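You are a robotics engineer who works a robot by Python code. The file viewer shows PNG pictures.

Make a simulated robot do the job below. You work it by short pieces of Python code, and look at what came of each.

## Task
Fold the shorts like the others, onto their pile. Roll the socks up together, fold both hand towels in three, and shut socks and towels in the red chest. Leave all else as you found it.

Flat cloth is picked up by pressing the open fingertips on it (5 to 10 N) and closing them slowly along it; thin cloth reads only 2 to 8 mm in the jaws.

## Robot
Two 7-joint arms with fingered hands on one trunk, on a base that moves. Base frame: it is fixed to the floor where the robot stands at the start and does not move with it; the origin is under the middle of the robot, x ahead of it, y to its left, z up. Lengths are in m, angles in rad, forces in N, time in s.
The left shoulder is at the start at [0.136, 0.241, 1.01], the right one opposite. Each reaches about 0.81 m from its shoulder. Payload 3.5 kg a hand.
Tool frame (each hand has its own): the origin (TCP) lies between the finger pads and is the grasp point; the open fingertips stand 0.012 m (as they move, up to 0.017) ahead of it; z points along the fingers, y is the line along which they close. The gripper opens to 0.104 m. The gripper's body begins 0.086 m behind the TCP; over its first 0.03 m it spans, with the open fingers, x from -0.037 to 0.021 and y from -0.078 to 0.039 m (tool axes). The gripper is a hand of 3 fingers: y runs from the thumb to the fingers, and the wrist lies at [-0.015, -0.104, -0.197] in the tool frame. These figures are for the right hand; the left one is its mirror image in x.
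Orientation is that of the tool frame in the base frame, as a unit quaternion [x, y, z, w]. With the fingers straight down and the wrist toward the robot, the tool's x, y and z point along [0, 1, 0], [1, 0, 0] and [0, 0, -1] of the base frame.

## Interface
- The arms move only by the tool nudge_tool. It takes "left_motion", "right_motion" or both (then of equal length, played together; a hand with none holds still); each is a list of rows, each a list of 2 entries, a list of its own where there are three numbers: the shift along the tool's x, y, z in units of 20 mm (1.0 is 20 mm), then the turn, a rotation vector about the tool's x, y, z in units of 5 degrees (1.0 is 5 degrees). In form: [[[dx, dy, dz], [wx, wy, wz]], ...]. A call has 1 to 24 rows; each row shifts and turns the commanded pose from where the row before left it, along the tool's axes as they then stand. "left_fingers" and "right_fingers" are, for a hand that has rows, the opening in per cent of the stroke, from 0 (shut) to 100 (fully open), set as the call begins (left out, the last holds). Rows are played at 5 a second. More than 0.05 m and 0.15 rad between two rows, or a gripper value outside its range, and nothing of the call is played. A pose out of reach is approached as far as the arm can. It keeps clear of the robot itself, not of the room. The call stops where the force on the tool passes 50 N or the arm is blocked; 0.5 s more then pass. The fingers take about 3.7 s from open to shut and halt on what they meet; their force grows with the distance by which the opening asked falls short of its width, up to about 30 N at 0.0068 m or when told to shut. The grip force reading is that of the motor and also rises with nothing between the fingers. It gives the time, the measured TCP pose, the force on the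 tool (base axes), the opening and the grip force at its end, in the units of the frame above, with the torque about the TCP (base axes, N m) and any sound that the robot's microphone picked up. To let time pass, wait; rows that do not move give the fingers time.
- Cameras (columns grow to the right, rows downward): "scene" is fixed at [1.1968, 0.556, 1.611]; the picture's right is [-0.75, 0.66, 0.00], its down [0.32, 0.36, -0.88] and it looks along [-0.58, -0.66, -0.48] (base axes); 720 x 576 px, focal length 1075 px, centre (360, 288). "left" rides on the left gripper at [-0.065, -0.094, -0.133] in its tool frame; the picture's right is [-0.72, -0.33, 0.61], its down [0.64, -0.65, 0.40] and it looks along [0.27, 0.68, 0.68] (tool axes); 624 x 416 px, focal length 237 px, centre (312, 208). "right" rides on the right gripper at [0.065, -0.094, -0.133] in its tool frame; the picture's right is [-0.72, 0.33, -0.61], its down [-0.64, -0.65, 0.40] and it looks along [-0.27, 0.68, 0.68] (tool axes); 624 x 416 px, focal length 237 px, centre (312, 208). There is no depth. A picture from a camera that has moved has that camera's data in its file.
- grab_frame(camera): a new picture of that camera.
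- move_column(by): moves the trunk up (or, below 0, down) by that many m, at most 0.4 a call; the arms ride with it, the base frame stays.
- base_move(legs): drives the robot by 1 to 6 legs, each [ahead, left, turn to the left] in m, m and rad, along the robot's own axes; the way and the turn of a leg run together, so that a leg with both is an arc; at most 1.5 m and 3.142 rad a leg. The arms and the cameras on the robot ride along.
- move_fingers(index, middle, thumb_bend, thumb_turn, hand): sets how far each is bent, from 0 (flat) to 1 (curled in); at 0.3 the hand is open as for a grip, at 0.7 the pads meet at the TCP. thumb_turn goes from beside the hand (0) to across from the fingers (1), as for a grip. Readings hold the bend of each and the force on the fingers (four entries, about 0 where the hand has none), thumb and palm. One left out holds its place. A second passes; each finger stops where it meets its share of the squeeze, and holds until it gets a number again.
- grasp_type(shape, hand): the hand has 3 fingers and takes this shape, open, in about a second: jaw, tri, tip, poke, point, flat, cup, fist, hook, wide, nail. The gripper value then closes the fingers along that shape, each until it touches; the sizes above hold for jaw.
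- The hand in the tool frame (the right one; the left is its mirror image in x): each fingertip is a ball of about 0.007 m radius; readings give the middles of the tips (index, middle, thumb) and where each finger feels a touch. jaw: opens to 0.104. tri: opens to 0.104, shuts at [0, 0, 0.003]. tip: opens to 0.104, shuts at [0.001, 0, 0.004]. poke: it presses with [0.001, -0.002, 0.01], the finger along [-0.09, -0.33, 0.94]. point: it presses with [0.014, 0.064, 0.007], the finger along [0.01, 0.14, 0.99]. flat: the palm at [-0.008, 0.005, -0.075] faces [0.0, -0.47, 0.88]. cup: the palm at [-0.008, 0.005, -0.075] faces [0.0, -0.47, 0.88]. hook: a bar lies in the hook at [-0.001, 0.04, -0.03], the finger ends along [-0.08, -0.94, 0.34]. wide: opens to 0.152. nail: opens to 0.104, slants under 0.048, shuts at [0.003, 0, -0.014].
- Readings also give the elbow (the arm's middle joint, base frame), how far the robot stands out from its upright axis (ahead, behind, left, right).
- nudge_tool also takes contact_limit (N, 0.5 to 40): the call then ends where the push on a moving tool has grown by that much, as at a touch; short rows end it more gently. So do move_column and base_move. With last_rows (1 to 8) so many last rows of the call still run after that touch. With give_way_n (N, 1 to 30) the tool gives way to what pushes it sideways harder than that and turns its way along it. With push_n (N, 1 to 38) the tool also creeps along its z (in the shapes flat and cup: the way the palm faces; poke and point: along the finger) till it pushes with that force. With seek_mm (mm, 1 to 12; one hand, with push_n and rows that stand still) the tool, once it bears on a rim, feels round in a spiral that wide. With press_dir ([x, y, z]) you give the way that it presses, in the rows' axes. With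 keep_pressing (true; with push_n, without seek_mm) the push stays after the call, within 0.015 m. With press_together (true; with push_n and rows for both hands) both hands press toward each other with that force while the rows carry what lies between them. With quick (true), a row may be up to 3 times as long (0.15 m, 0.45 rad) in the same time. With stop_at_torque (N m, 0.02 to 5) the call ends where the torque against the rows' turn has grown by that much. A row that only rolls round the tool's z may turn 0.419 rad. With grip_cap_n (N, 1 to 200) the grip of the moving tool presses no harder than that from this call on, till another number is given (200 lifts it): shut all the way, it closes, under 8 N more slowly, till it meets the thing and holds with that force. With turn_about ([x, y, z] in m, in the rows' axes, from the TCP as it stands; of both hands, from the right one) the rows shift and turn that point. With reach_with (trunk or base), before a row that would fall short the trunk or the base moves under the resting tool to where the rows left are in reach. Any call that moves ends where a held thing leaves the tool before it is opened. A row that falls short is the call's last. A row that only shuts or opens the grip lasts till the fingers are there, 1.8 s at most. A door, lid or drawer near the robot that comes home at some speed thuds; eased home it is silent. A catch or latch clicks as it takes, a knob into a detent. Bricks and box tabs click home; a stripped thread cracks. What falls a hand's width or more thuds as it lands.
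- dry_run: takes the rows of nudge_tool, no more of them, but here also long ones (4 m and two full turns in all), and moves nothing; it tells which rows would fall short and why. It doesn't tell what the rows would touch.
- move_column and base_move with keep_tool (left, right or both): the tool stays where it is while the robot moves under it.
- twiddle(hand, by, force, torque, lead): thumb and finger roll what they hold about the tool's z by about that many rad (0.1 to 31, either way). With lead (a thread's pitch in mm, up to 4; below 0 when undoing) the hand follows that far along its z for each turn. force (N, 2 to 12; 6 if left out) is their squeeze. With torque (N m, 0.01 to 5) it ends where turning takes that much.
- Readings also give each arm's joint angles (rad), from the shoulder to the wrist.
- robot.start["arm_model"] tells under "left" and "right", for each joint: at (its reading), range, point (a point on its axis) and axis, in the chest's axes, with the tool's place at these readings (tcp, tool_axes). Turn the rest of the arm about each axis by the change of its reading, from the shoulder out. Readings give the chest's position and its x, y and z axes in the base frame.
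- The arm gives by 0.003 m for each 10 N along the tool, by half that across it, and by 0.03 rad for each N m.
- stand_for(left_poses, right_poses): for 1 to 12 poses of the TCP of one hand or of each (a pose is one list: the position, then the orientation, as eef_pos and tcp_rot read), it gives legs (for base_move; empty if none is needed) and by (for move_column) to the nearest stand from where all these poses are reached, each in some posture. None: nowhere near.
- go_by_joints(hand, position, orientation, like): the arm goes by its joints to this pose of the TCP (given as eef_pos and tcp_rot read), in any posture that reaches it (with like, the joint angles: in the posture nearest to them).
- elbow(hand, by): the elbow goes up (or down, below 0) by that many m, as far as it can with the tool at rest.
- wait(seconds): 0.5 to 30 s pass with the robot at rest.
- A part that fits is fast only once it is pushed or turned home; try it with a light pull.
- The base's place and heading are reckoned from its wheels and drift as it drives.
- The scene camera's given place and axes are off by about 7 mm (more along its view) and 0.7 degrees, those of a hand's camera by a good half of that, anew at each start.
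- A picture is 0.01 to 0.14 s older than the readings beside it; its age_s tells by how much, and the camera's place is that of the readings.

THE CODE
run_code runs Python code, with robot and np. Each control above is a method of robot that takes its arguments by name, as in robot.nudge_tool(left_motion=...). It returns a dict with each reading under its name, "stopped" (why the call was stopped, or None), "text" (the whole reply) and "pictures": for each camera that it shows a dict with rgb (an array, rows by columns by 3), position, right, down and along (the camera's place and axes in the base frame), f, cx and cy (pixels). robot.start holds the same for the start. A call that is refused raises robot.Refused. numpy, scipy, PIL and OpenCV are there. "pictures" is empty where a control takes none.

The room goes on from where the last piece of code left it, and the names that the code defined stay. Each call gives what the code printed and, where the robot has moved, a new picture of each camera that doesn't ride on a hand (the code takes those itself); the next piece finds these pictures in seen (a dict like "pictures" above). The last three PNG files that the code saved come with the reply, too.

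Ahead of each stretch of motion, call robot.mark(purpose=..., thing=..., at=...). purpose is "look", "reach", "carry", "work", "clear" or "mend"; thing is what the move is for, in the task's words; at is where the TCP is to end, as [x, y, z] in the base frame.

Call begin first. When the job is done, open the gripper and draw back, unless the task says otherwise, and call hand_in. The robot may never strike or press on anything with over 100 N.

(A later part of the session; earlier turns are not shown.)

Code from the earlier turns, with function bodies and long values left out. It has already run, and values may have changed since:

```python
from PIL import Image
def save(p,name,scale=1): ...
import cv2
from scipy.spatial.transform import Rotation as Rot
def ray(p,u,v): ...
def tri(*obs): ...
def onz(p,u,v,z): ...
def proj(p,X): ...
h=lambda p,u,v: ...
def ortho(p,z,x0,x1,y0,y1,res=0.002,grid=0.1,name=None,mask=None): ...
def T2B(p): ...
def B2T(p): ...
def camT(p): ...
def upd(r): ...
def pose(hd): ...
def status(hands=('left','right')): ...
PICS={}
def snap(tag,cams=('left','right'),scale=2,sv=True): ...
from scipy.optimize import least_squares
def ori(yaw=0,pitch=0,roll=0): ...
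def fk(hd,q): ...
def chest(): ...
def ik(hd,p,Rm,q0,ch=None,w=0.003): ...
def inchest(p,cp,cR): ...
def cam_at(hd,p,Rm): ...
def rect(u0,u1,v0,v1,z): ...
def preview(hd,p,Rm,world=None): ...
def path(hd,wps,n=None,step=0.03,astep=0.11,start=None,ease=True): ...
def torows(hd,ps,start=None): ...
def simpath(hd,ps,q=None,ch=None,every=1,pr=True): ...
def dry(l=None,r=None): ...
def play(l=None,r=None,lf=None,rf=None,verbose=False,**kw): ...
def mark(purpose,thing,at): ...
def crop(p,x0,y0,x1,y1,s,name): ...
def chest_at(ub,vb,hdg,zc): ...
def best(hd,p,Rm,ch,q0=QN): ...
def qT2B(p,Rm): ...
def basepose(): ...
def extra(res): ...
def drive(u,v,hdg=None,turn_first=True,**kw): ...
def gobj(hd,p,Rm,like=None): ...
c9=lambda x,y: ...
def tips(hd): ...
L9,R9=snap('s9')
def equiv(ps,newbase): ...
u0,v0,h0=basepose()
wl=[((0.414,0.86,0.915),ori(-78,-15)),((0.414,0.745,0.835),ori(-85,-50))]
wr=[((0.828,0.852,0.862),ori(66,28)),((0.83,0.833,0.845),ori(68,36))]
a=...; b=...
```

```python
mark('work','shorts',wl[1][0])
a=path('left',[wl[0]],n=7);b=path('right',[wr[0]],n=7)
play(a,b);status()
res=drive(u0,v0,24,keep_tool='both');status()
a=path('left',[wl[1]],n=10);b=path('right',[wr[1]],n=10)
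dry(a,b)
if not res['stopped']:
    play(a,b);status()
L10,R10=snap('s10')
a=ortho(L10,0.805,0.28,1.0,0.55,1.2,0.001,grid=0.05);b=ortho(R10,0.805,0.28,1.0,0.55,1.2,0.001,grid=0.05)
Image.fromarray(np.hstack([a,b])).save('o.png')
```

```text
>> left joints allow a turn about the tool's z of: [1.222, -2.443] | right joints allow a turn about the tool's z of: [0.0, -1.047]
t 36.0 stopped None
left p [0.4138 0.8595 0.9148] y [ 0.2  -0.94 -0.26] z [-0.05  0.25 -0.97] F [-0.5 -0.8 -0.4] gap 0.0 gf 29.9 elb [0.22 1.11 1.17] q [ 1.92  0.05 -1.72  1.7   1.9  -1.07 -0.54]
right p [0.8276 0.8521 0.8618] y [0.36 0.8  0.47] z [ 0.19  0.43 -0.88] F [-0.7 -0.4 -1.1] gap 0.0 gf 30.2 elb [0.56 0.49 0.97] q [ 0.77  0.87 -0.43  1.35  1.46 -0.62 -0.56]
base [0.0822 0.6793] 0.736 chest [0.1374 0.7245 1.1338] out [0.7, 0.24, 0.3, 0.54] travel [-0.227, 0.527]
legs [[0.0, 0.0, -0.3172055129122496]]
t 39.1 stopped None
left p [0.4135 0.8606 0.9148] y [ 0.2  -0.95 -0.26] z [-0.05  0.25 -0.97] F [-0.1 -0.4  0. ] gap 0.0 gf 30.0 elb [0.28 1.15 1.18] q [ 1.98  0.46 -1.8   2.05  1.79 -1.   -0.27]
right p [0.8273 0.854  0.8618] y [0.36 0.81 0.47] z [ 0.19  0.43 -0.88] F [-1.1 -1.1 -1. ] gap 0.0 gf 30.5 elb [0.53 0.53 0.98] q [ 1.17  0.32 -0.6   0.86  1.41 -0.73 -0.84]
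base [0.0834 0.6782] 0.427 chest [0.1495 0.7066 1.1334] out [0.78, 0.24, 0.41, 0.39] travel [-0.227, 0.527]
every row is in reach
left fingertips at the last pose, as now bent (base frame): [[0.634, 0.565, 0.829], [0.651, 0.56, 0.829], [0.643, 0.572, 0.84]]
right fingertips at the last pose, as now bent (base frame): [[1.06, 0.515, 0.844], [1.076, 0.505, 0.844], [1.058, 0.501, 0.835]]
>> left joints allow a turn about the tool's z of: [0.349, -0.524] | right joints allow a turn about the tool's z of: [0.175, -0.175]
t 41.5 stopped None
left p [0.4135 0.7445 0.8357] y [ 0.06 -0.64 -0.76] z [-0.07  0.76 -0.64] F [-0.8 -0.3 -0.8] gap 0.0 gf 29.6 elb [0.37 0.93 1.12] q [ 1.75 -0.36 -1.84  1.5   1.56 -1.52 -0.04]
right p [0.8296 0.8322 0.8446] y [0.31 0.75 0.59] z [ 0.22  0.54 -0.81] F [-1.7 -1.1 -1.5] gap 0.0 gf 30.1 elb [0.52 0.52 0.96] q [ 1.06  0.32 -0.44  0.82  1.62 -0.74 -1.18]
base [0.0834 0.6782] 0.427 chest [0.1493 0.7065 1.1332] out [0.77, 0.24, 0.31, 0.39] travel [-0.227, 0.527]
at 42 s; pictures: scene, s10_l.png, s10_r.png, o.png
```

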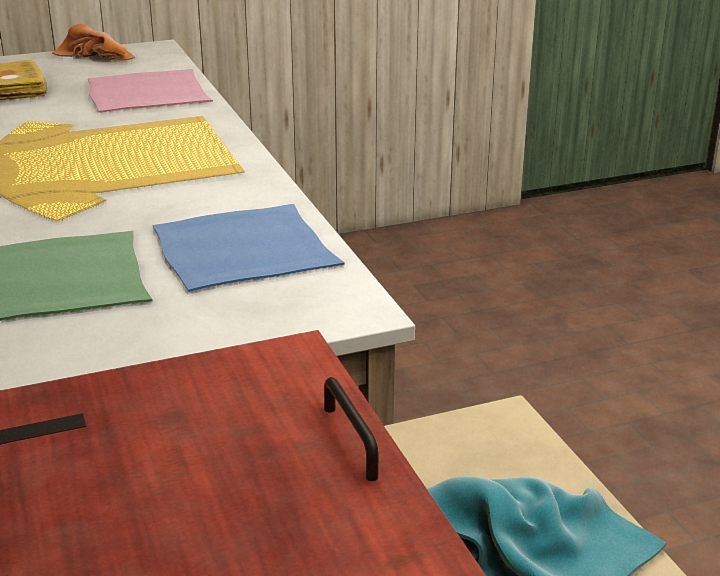

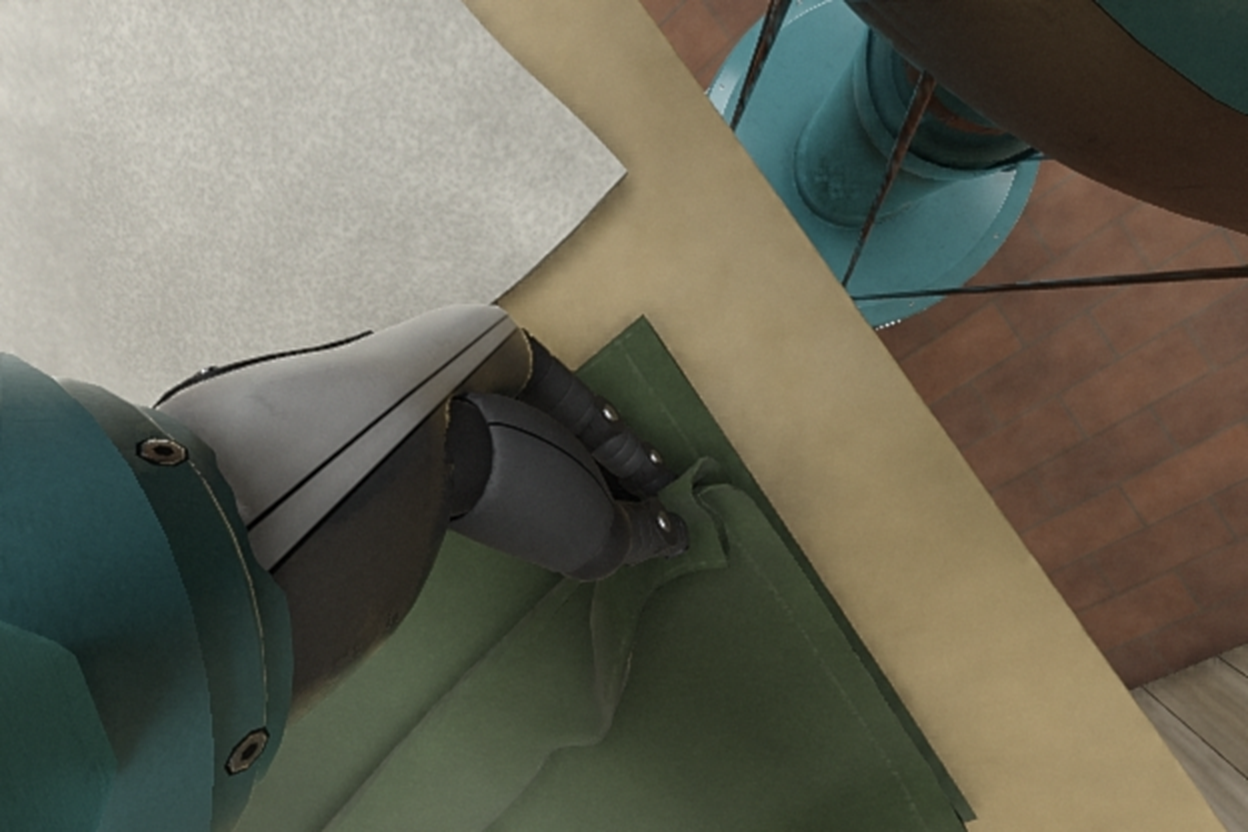

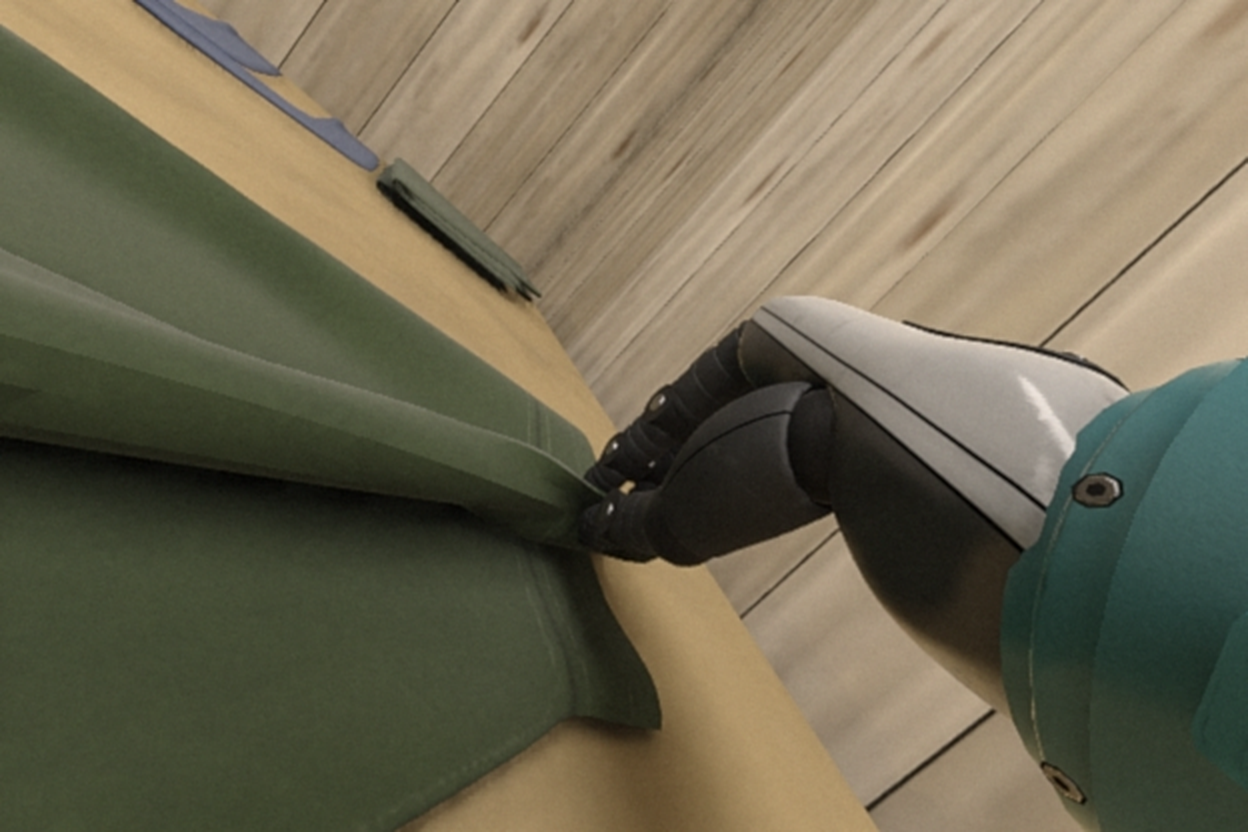

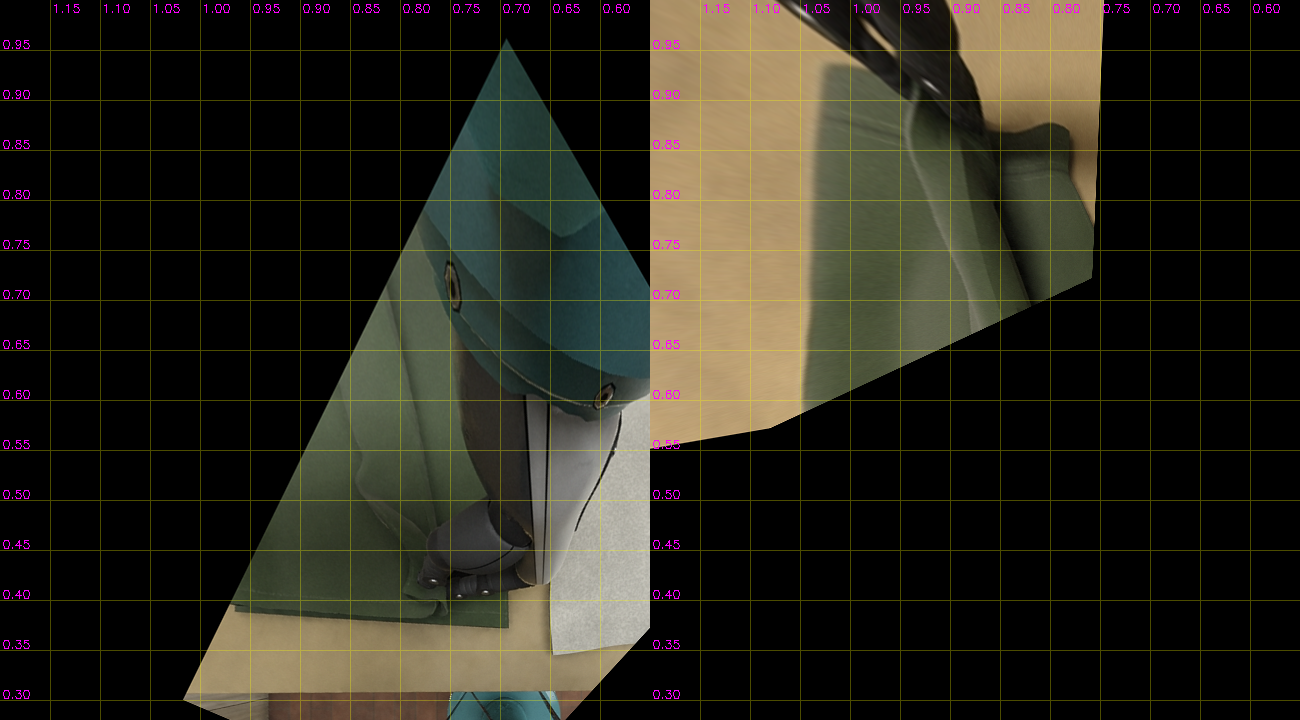

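```python
pL,RL=pose('left');pR,RR_=pose('right')
a=[(pL,RL)]*2+path('left',[((0.413,0.715,0.845),ori(-83,-35)),((0.415,0.705,0.885),ori(-75,-18)),((0.44,0.82,1.0),ori(-45,0))],n=16)
b=[(pR,RR_)]*2+path('right',[((0.822,0.80,0.855),ori(66,32)),((0.80,0.765,0.895),ori(58,22)),((0.63,0.66,1.0),ori(35,0))],n=16)
print(simpath('left',a,pr=False),simpath('right',b,pr=False))
d=robot.dry_run(left_motion=torows('left',a),right_motion=torows('right',b))['text'];print(d)
if d.startswith('every'):
    mark('clear','shorts',a[-1][0])
    play(a,b,lf=45,rf=45);status()
    L11,R11=snap('s11')
    a=ortho(L11,0.81,0.28,1.0,0.55,1.2,0.001,grid=0.05);b=ortho(R11,0.81,0.28,1.0,0.55,1.2,0.001,grid=0.05)
    Image.fromarray(np.hstack([a,b])).save('o.png')
```

```text
(array([ 1.8018,  0.5051, -1.3562,  2.1907,  1.4192, -1.1729,  0.5315]), np.float64(1.1735559031600327e-05), np.float64(1.1123150044074357)) (array([ 1.1201,  0.8594, -0.5009,  2.2237,  1.0232, -1.7929,  0.7087]), np.float64(5.833867624557313e-05), np.float64(0.9571861031779993))
every row is in reach
left fingertips at the last pose, as now bent (base frame): [[0.687, 0.618, 0.994], [0.702, 0.625, 0.996], [0.687, 0.635, 0.996]]
right fingertips at the last pose, as now bent (base frame): [[0.817, 0.418, 0.995], [0.824, 0.4, 0.993], [0.805, 0.406, 0.995]]
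>> left joints allow a turn about the tool's z of: [3.316, -2.967] | right joints allow a turn about the tool's z of: [2.443, -3.665]
t 46.8 stopped None
left p [0.4406 0.8198 0.9992] y [ 0.7  -0.71 -0.  ] z [-0.  0. -1.] F [ 0.3 -0.1  0.6] gap 0.0469 gf 0.0 elb [0.28 1.15 1.1 ] q [ 1.64  0.46 -1.19  2.18  1.36 -1.33  0.49]
right p [0.6305 0.6594 0.9988] y [0.82 0.58 0.01] z [ 0.01  0.   -1.  ] F [0.2 0.4 0.1] gap 0.0479 gf 0.1 elb [0.52 0.36 1.03] q [ 1.14  0.9  -0.55  2.23  1.04 -1.74  0.73]
base [0.0835 0.6781] 0.427 chest [0.1496 0.7063 1.1334] out [0.56, 0.24, 0.42, 0.54] travel [-0.227, 0.527]
at 47 s; pictures: scene, s11_l.png, s11_r.png, o.png
```

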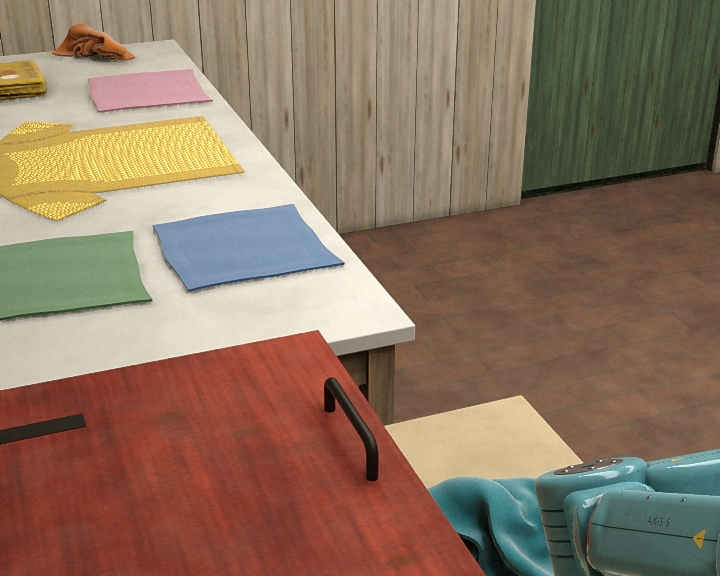

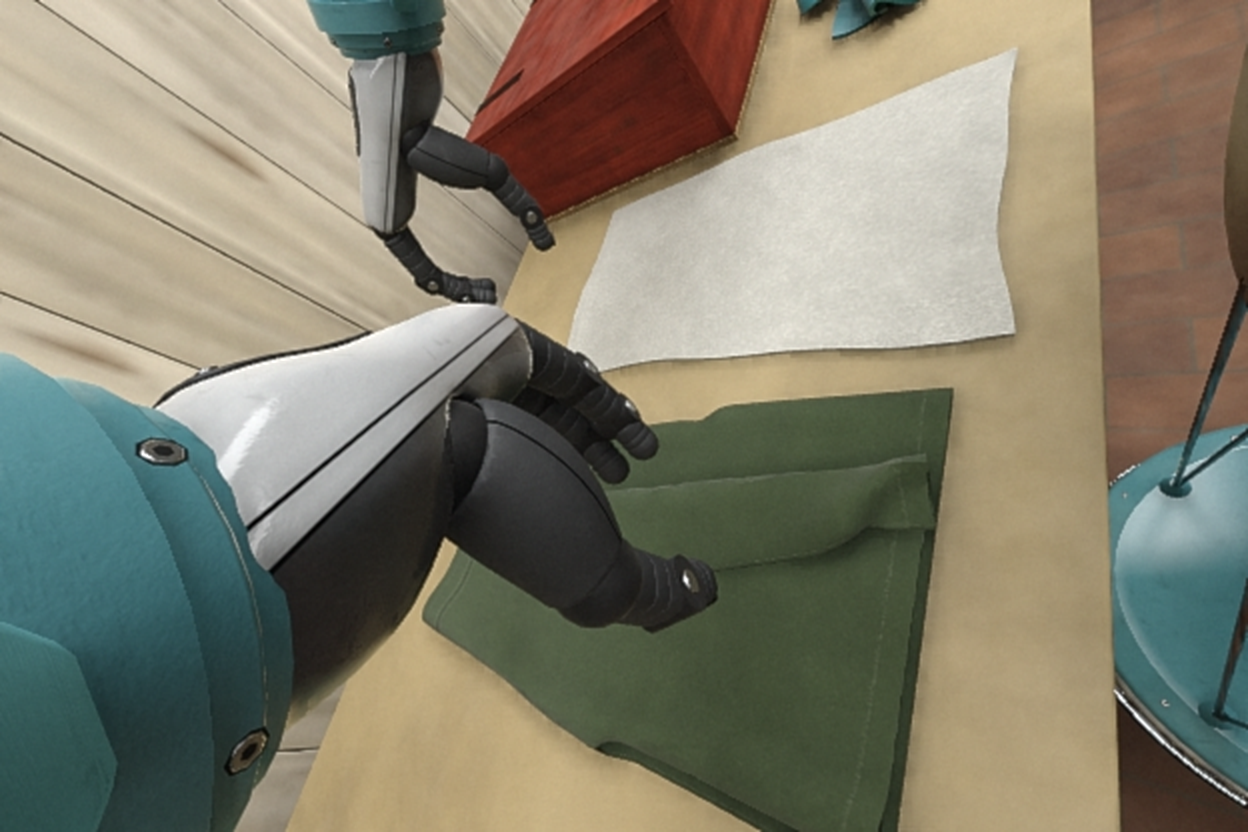

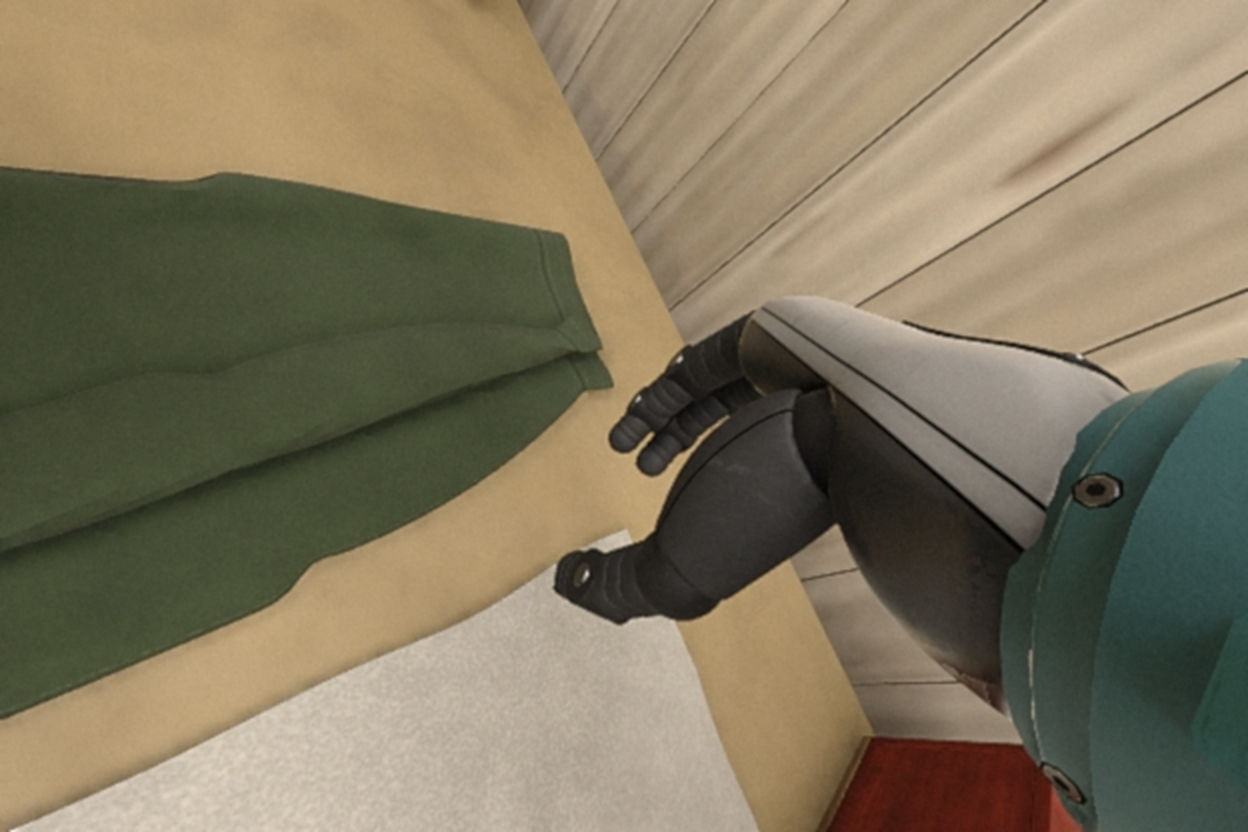

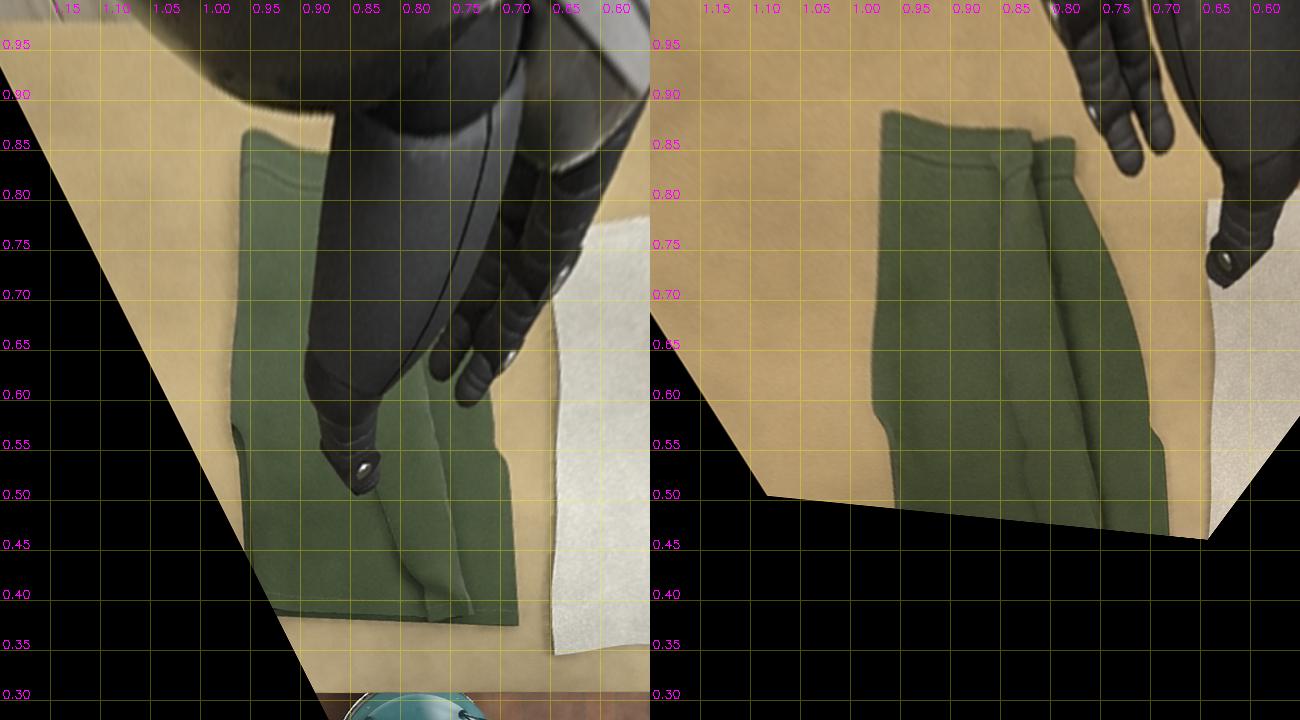

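```python
def enh(p,x0,y0,x1,y1,s,name=None,lo=1,hi=99,sel=None):
    g=p['rgb'][y0:y1,x0:x1].astype(np.float32)
    g=cv2.GaussianBlur(g,(0,0),0.6)
    gg=g.mean(2)
    m=sel(g) if sel is not None else np.ones(gg.shape,bool)
    a,b=np.percentile(gg[m],[lo,hi])
    g=np.clip((g-a*0.9)/(b*1.1-a*0.9),0,1)*255
    im=cv2.resize(g.astype(np.uint8),None,fx=s,fy=s,interpolation=cv2.INTER_CUBIC)
    if name: Image.fromarray(im).save(name)
    return im
green=lambda g:(g[...,1]>g[...,0]+1)&(g[...,1]>g[...,2]+12)
enh(R11,0,70,330,370,4,'c1.png',sel=green);enh(L11,280,180,490,416,5,'c2.png',sel=green);
```

```text
at 47 s; pictures: c1.png, c2.png
```

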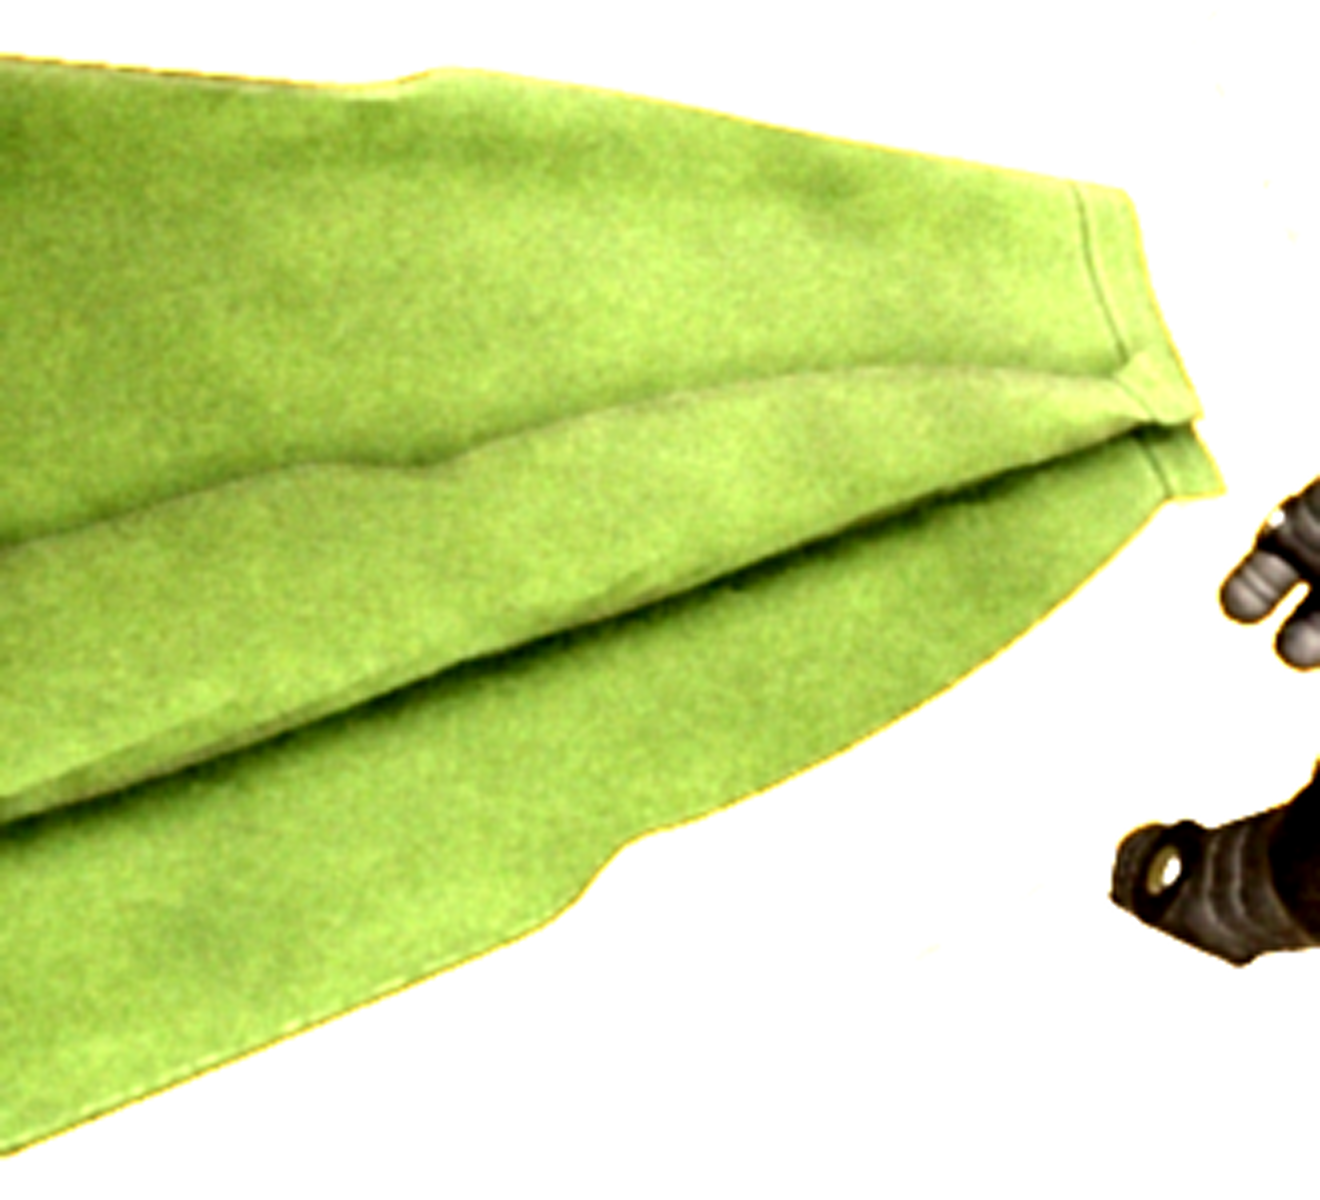

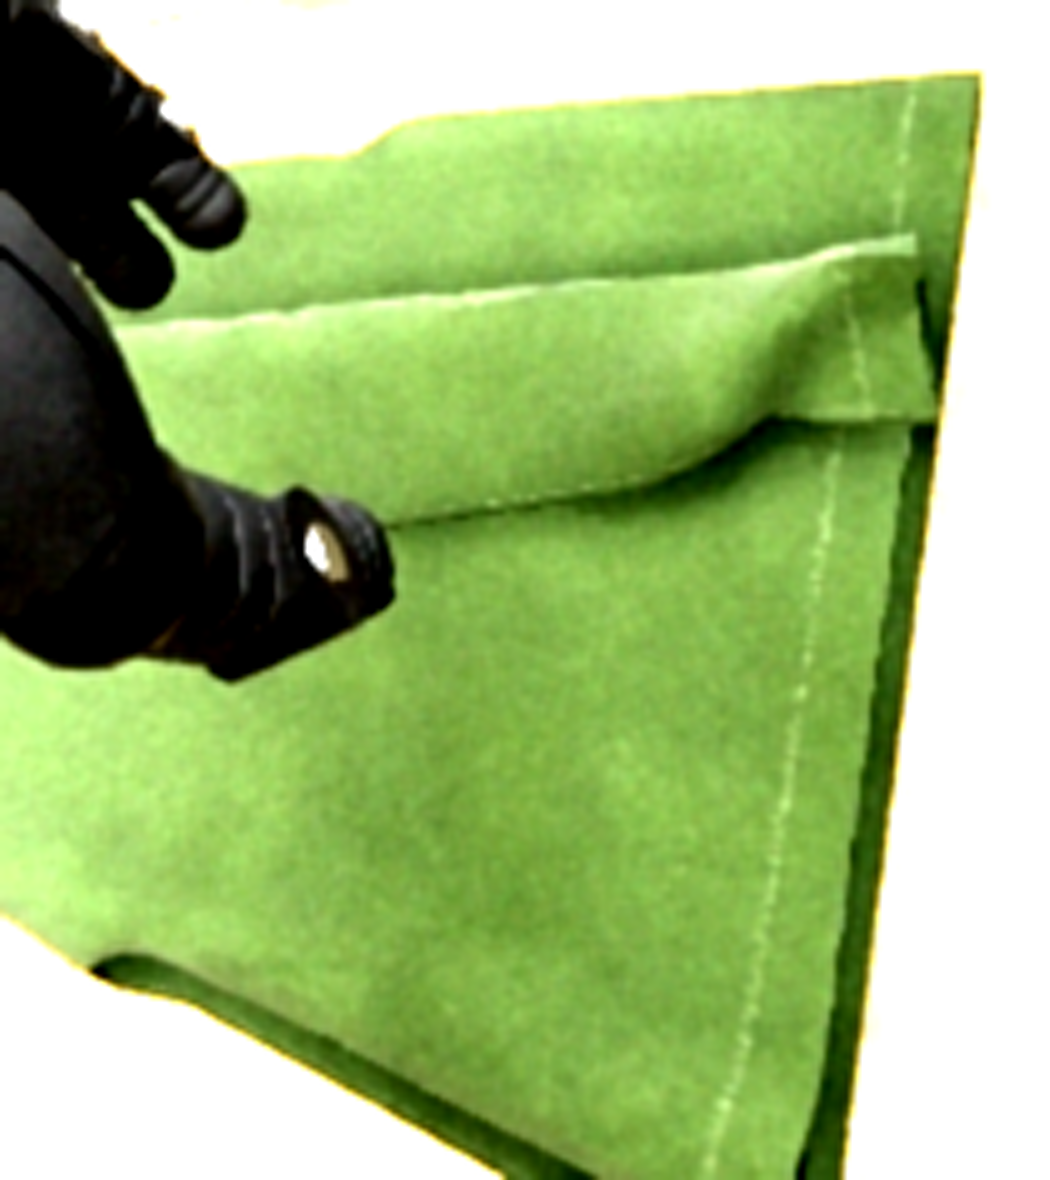

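```python
ZW=0.8185
a1=path('left',[((0.475,0.875,0.88),ori(-5)),((0.478,0.872,ZW+0.012),ori(3))],n=12)
b1=path('right',[((0.72,0.86,0.89),ori(12)),((0.735,0.893,ZW+0.012),ori(5))],n=12)
a2=path('left',[((0.478,0.858,ZW),ori(3)),((0.478,0.68,ZW-0.002),ori(-5))],n=12,start=a1[-1])
b2=path('right',[((0.735,0.878,ZW),ori(5)),((0.73,0.705,ZW-0.002),ori(10))],n=12,start=b1[-1])
simpath('left',a1+a2,every=4);simpath('right',b1+b2,every=4);dry(a1+a2,b1+b2)
```

```text
0 [0.443 0.825 0.996] [ 1.63  0.47 -1.2   2.19  1.34 -1.33  0.51] 0.0 [0.28 1.15 1.1 ]
4 [0.463 0.861 0.95 ] [ 1.55  0.54 -1.28  2.23  1.07 -1.37  0.79] 0.0 [0.26 1.16 1.08]
8 [0.475 0.875 0.881] [ 1.4   0.5  -1.4   2.22  0.73 -1.47  1.12] 0.0 [0.26 1.15 1.04]
12 [0.478 0.866 0.824] [ 1.28  0.44 -1.49  2.15  0.51 -1.51  1.28] 0.0 [0.26 1.13 1.  ]
16 [0.478 0.805 0.817] [ 1.26  0.25 -1.54  2.07  0.47 -1.56  1.31] 0.0 [0.29 1.08 0.99]
20 [0.478 0.728 0.817] [ 1.25  0.02 -1.57  1.94  0.45 -1.6   1.34] 0.0 [0.32 1.02 0.98]
23 [0.478 0.68  0.816] [ 1.24 -0.13 -1.59  1.83  0.44 -1.61  1.34] 0.0 [0.33 0.98 0.98]
0 [0.636 0.672 0.997] [ 1.17  0.86 -0.59  2.2   1.   -1.76  0.75] 0.0 [0.53 0.37 1.03]
4 [0.684 0.779 0.957] [ 1.28  0.51 -0.84  1.83  0.66 -1.74  0.88] 0.0 [0.55 0.48 1.02]
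8 [0.721 0.862 0.888] [ 1.31  0.22 -0.98  1.36  0.43 -1.58  1.03] 0.0 [0.53 0.57 1.01]
12 [0.735 0.887 0.825] [ 1.28  0.08 -1.03  1.06  0.32 -1.43  1.13] 0.0 [0.52 0.61 1.  ]
16 [0.734 0.826 0.817] [ 1.18  0.29 -1.01  1.35  0.35 -1.47  1.11] 0.0 [0.53 0.54 0.98]
20 [0.732 0.751 0.817] [ 1.09  0.53 -0.96  1.61  0.42 -1.47  1.07] 0.0 [0.52 0.47 0.97]
23 [0.73  0.705 0.816] [ 1.03  0.68 -0.92  1.73  0.48 -1.43  1.05] 0.0 [0.52 0.42 0.98]
every row is in reach
left fingertips at the last pose, as now bent (base frame): [[0.704, 0.462, 0.813], [0.712, 0.477, 0.813], [0.651, 0.493, 0.814]]
right fingertips at the last pose, as now bent (base frame): [[0.954, 0.42, 0.813], [0.953, 0.403, 0.814], [0.892, 0.424, 0.815]]
at 47 s; pictures: scene
```

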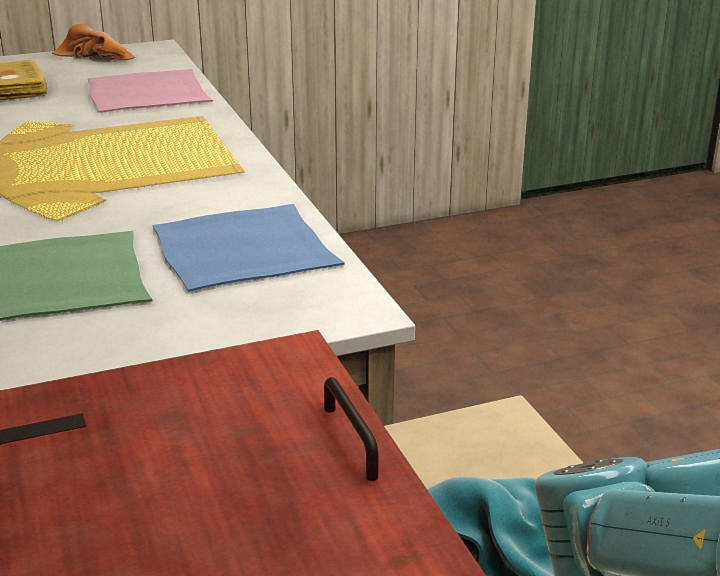

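```python
mark('mend','shorts',a1[-1][0])
play(a1,b1,lf=100,rf=100);status()
L12,R12=snap('s12',sv=False)
print(tips('left'),tips('right'))
Image.fromarray(np.vstack([enh(L12,0,0,624,416,2,sel=green,lo=0.2),enh(R12,0,0,624,416,2,sel=green,lo=0.2)])).save('c1.png')
a=ortho(L12,0.81,0.28,1.0,0.55,1.2,0.001,grid=0.05);b=ortho(R12,0.81,0.28,1.0,0.55,1.2,0.001,grid=0.05)
Image.fromarray(np.hstack([a,b])).save('o.png')
```

```text
>> left joints allow a turn about the tool's z of: [2.618, -1.571] | right joints allow a turn about the tool's z of: [0.524, -1.396]
t 49.7 stopped None
left p [0.4777 0.8716 0.8308] y [ 1.    0.05 -0.  ] z [-0. -0. -1.] F [-0.2  0.2  0.5] gap 0.0969 gf 0.1 elb [0.26 1.14 1.01] q [ 1.32  0.45 -1.51  2.16  0.55 -1.49  1.29]
right p [0.7347 0.8922 0.8298] y [1.   0.09 0.  ] z [ 0.   -0.01 -1.  ] F [0.2 0.2 0.5] gap 0.1037 gf 0.0 elb [0.52 0.62 1.  ] q [ 1.29  0.06 -1.03  1.03  0.32 -1.44  1.13]
base [0.0835 0.6781] 0.427 chest [0.1495 0.7065 1.1332] out [0.75, 0.24, 0.4, 0.31] travel [-0.227, 0.527]
[[0.5345 0.8685 0.8274]
 [0.5362 0.886  0.827 ]
 [0.4188 0.8682 0.8288]] [[0.793  0.9036 0.8274]
 [0.7943 0.8866 0.8255]
 [0.6747 0.8869 0.8279]]
at 50 s; pictures: scene, c1.png, o.png
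```

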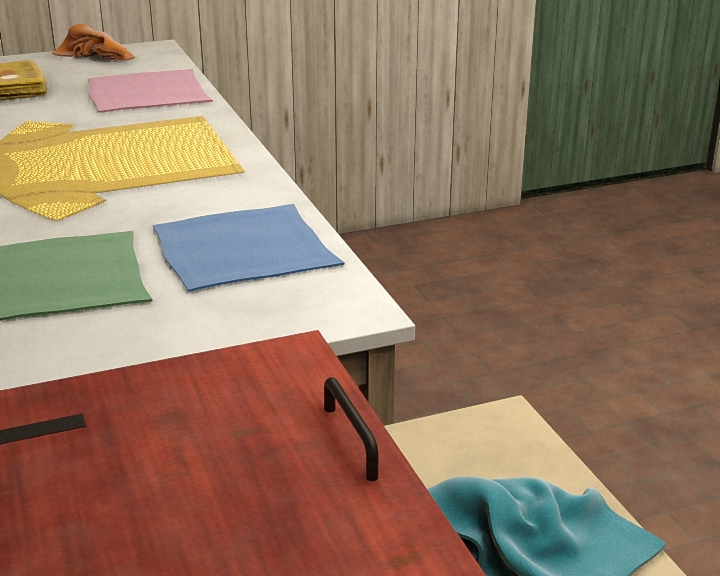

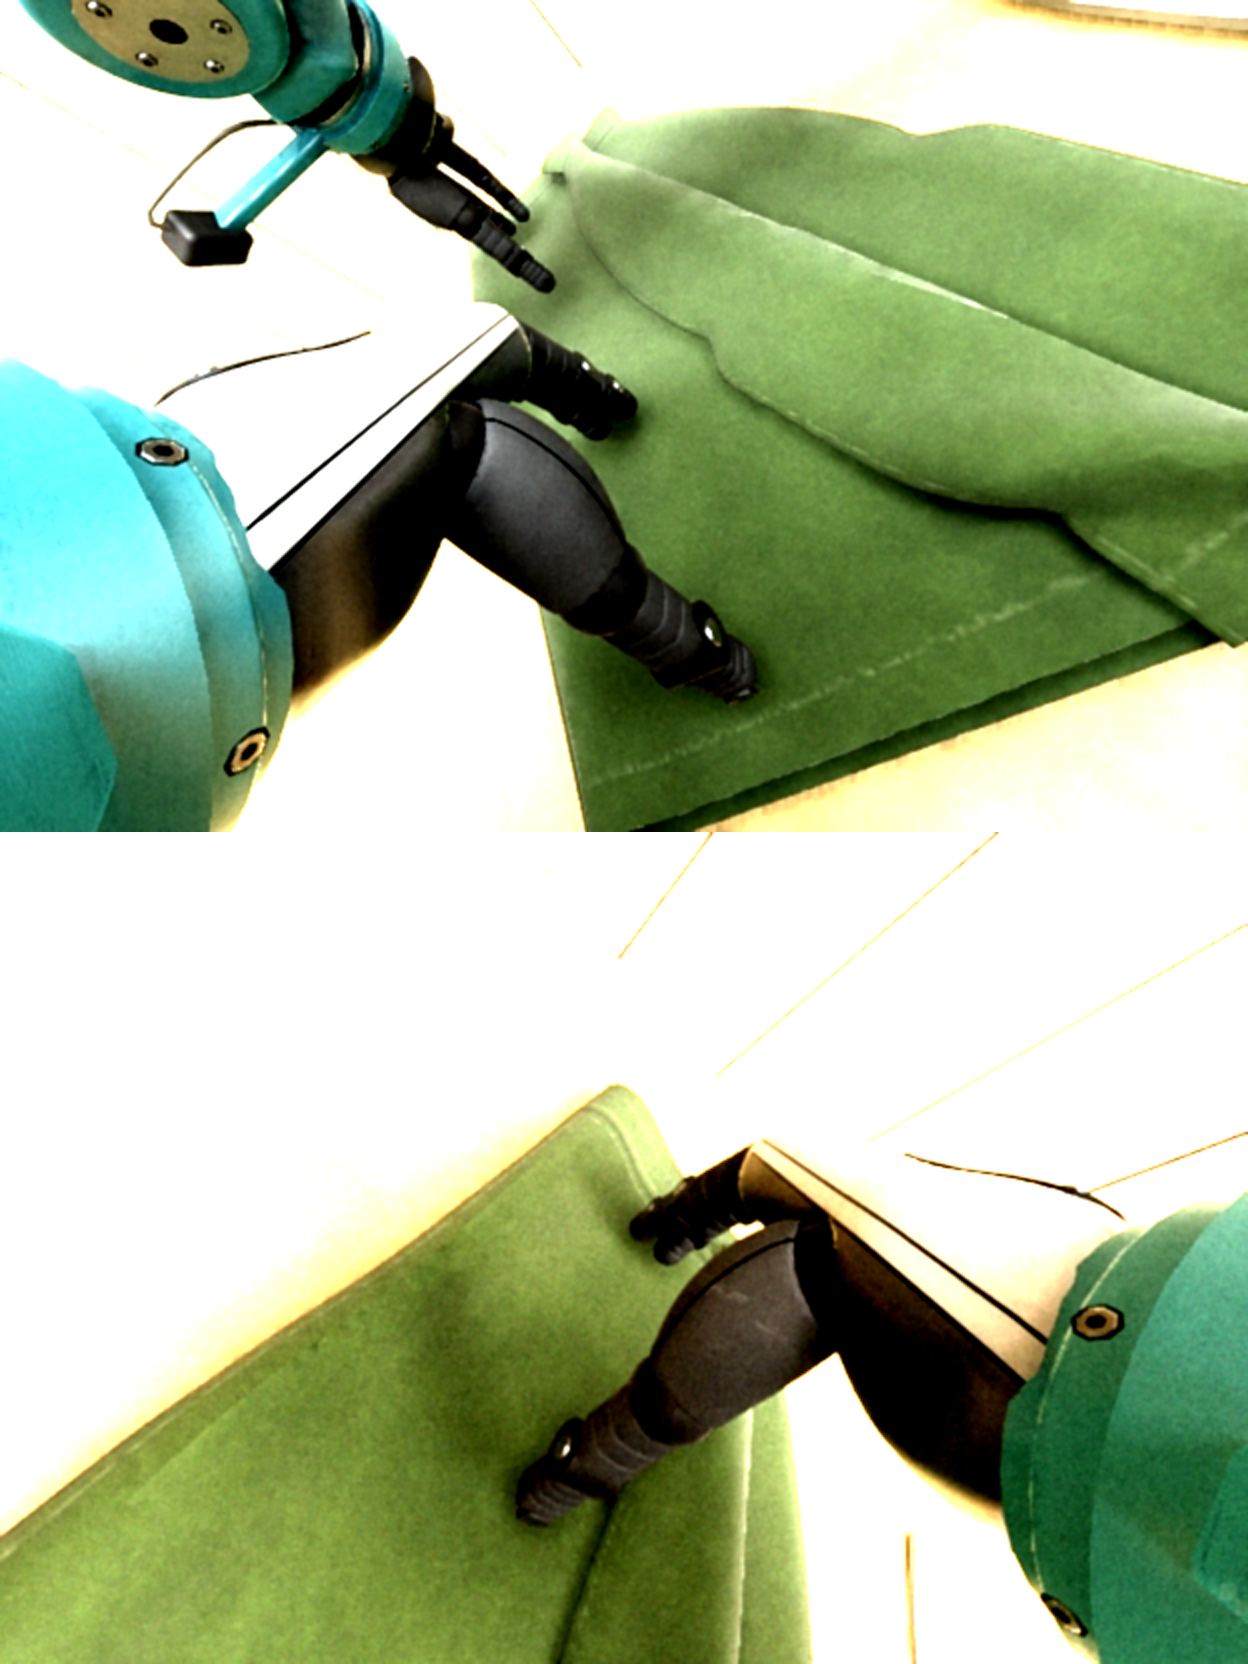

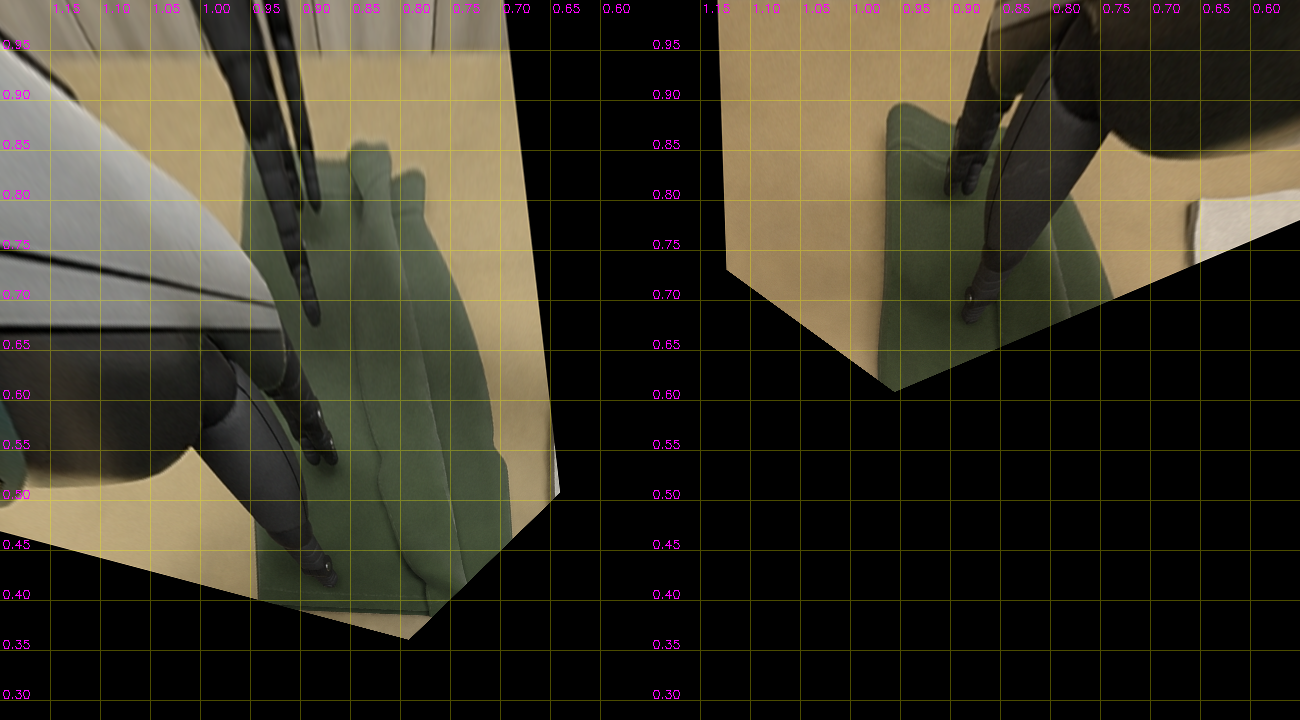

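```python
def refine(p,u,v,w=3):
    g=cv2.cvtColor(p['rgb'],cv2.COLOR_RGB2GRAY).astype(np.float32)
    c=np.array([[[u-0.5,v-0.5]]],np.float32)
    try: cv2.cornerSubPix(g,c,(w,w),(-1,-1),(3,30,0.01))
    except Exception: return u,v
    c=c[0,0]+0.5
    return (float(c[0]),float(c[1])) if np.hypot(c[0]-u,c[1]-v)<1.2 else (u,v)
OBS={
'tFL':[('s0_l',567,825),('s1_l',663,801),('s2_l',762,429),('s8_l',691,111),('s9_l',750,228),('s10_l',628,173),('s11_l',1015,334)],
'tFR':[('s0_l',789,829),('s1_l',855,799),('s2_l',1007,558),('s8_l',654,40),('s9_l',687,104),('s11_l',1018,46)],
'tBL':[('s1_l',639,506),('s1_r',221,100),('s2_l',966,122),('s5_l',461,205),('s6_l',422,183),('s7_l',424,187),('s11_r',627,530)],
'hemR':[('s0_l',546,791),('s1_l',641,775),('s2_l',753,395),('s5_l',682,8),('s8_l',676,144)],
'hemR2':[('s10_l',643,316),('s11_l',951,388)],
'inR':[('s0_l',417,790),('s1_l',517,777),('s2_l',626,333),('s3_r',23,757),('s5_l',717,147),('s6_l',664,87),('s7_l',675,91)],
'inL':[('s0_l',391,791),('s1_l',492,778),('s2_l',603,321),('s3_r',25,671),('s5_l',730,199),('s6_l',673,140)],
'hemL':[('s0_l',308,790),('s1_l',405,780),('s2_l',531,285),('s3_r',29,393),('s5_l',828,613),('s6_l',745,614)],
'wL':[('s2_l',684,95),('s3_r',479,452),('s4_r',557,464),('s5_r',574,471)],
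'bl':[('s3_r',455,452),('s4_r',503,462),('s5_r',498,456),('s6_r',571,421)],
'wR':[('s2_l',871,85),('s3_r',537,700)],
'cuffa':[('s2_l',484,216),('s3_l',978,212),('s3_r',153,138)],'cuffb':[('s3_l',1045,161),('s3_r',224,155)],'cuff2':[('s2_l',517,170),('s3_l',1143,106),('s3_r',286,180)],
'tabFL':[('s1_l',303,818),('s2_l',448,270),('s3_l',817,299)],
'pW':[('s2_l',632,43),('s3_r',515,307),('s4_r',624,205),('s5_r',693,198),('s6_r',746,163),('s7_r',749,160),('s8_r',721,216)],
'pH':[('s3_r',497,349),('s4_r',594,263),('s5_r',652,248),('s6_r',713,207),('s7_r',718,201),('s8_r',679,253)],
'lFL':[('s0_l',691,494),('s0_r',172,12),('s1_l',781,545),('s1_r',179,189)],
'lBL':[('s0_l',650,222),('s0_r',520,73),('s1_l',719,305),('s1_r',468,178)],
'lBR':[('s0_r',690,325),('s1_l',1041,123),('s1_r',610,385)],
'lFR':[('s0_r',482,455),('s1_r',409,515)],
'cFL':[('s0_l',768,525),('s1_l',828,561),('s9_l',533,222),('s11_l',734,137)],
'cFR':[('s0_r',427,494),('s1_r',379,535)],
'tabFR':[('s0_r',33,785),('s1_r',82,759)]}
def stand(k):
    n=int(k[1:].split('_')[0]);return 0 if n<=2 else 1 if n<=8 else 2 if n==9 else 3
BC=[(0,0),(0.085,0.924),(0.082,0.68),(0.083,0.678)]
def corr(p,x):
    """apply mount error x (3 rot, 3 trans; camera axes)"""
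    M=np.stack([p['right'],p['down'],p['along']],1);M2=M@Rot.from_rotvec(x[:3]).as_matrix()
    q=dict(p);q['position']=p['position']+M@x[3:6];q['right'],q['down'],q['along']=M2.T;return q
def shift(p,s,c):
    Q=Rot.from_euler('z',s[2]).as_matrix();c=np.array([c[0],c[1],0]);q=dict(p)
    q['position']=Q@(p['position']-c)+c+[s[0],s[1],0]
    for k in('right','down','along'):q[k]=Q@p[k]
    return q
names=list(OBS);ob=[(i,k,*refine(PICS[k],u/2,v/2)) for i,n in enumerate(names) for k,u,v in OBS[n]]
X0=np.array([tri(*[(PICS[k],u/2,v/2) for k,u,v in OBS[n]])[0] for n in names])
tl,tr_=tips('left'),tips('right')
TIP=[('s12_l',tr_[2],545,283),('s12_l',tr_[1],521,212)]
def cams(x):
    out={}
    for k in set(o[1] for o in ob)|{'s12_l'}:
        p=corr(PICS[k],x[0:6] if k[-1]=='l' else x[6:12]);s=stand(k)
        out[k]=shift(p,x[12+3*(s-1):15+3*(s-1)],BC[s]) if s else p
    return out
def resid(x):
    C=cams(x);X=x[21:].reshape(-1,3)
    r=[(proj(C[k],X[i])[0]-[u,v])/0.5 for i,k,u,v in ob]
    r+=[(proj(corr(PICS[k],x[0:6]),t)[0]-[u/2,v/2])/1.0 for k,t,u,v in TIP]
    pr=np.r_[x[0:3]/0.005,x[3:6]/0.003,x[6:9]/0.005,x[9:12]/0.003,x[12:21]/0.01]
    return np.r_[np.concatenate(r),pr]
sol=least_squares(resid,np.r_[np.zeros(21),X0.ravel()],loss='soft_l1',x_scale=0.01)
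print('left',np.degrees(sol.x[:3]),sol.x[3:6]);print('right',np.degrees(sol.x[6:9]),sol.x[9:12]);print(sol.x[12:21].reshape(3,3))
for n,x in zip(names,sol.x[21:].reshape(-1,3)):print(n,x)
rr=resid(sol.x)[:2*len(ob)+4].reshape(-1,2)*0.5;print('rms',np.sqrt((rr**2).mean()),[(names[o[0]],o[1],r.round(1)) for o,r in zip(ob,rr) if np.abs(r).max()>1.2],rr[-2:])
```

```text
left [ 0.52   -0.2528  0.2312] [-0.007   0.0011 -0.0036]
right [-0.1307  0.0265  0.1722] [ 0.0003  0.0019 -0.0091]
[[ 0.0024  0.0153  0.0003]
 [-0.0006  0.0095  0.003 ]
 [-0.0001  0.012  -0.0009]]
tFL [0.3495 0.6519 0.8034]
tFR [0.3519 0.3844 0.8045]
tBL [0.8016 0.6486 0.8051]
hemR [0.3809 0.6894 0.8045]
hemR2 [0.3759 0.6984 0.8224]
inR [0.3824 0.9692 0.8008]
inL [0.3833 1.0389 0.8013]
hemL [0.3851 1.3223 0.8049]
wL [0.8643 1.1973 0.8127]
bl [0.827  1.2042 0.7996]
wR [0.8597 0.8048 0.8081]
cuffa [0.4963 1.7332 0.8052]
cuffb [0.5763 1.7338 0.8009]
cuff2 [0.6528 1.7111 0.8048]
tabFL [0.3173 1.7928 0.7878]
pW [1.0112 1.4874 0.8277]
pH [0.9454 1.3911 0.8234]
lFL [0.6002 0.3376 0.9753]
lBL [1.0016 0.3389 0.9737]
lBR [ 0.9977 -0.0959  0.9753]
lFR [ 0.6017 -0.1002  0.969 ]
cFL [0.6167 0.3384 0.8051]
cFR [ 0.6165 -0.0914  0.8066]
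tabFR [ 0.2997 -0.1166  0.7389]
rms 0.4311276669620062 [('tBL', 's7_l', array([-1.8,  0.1])), ('hemR2', 's11_l', array([ 2.3, -0. ])), ('hemL', 's5_l', array([1.1, 1.2])), ('hemL', 's6_l', array([-0.2, -1.5])), ('bl', 's4_r', array([-1.8, -0.2])), ('cFL', 's1_l', array([-1.9, -0. ]))] [[-0.3779 -0.5135]
 [ 0.0412  0.2369]]
at 50 s; pictures: none, as the robot has not moved
```

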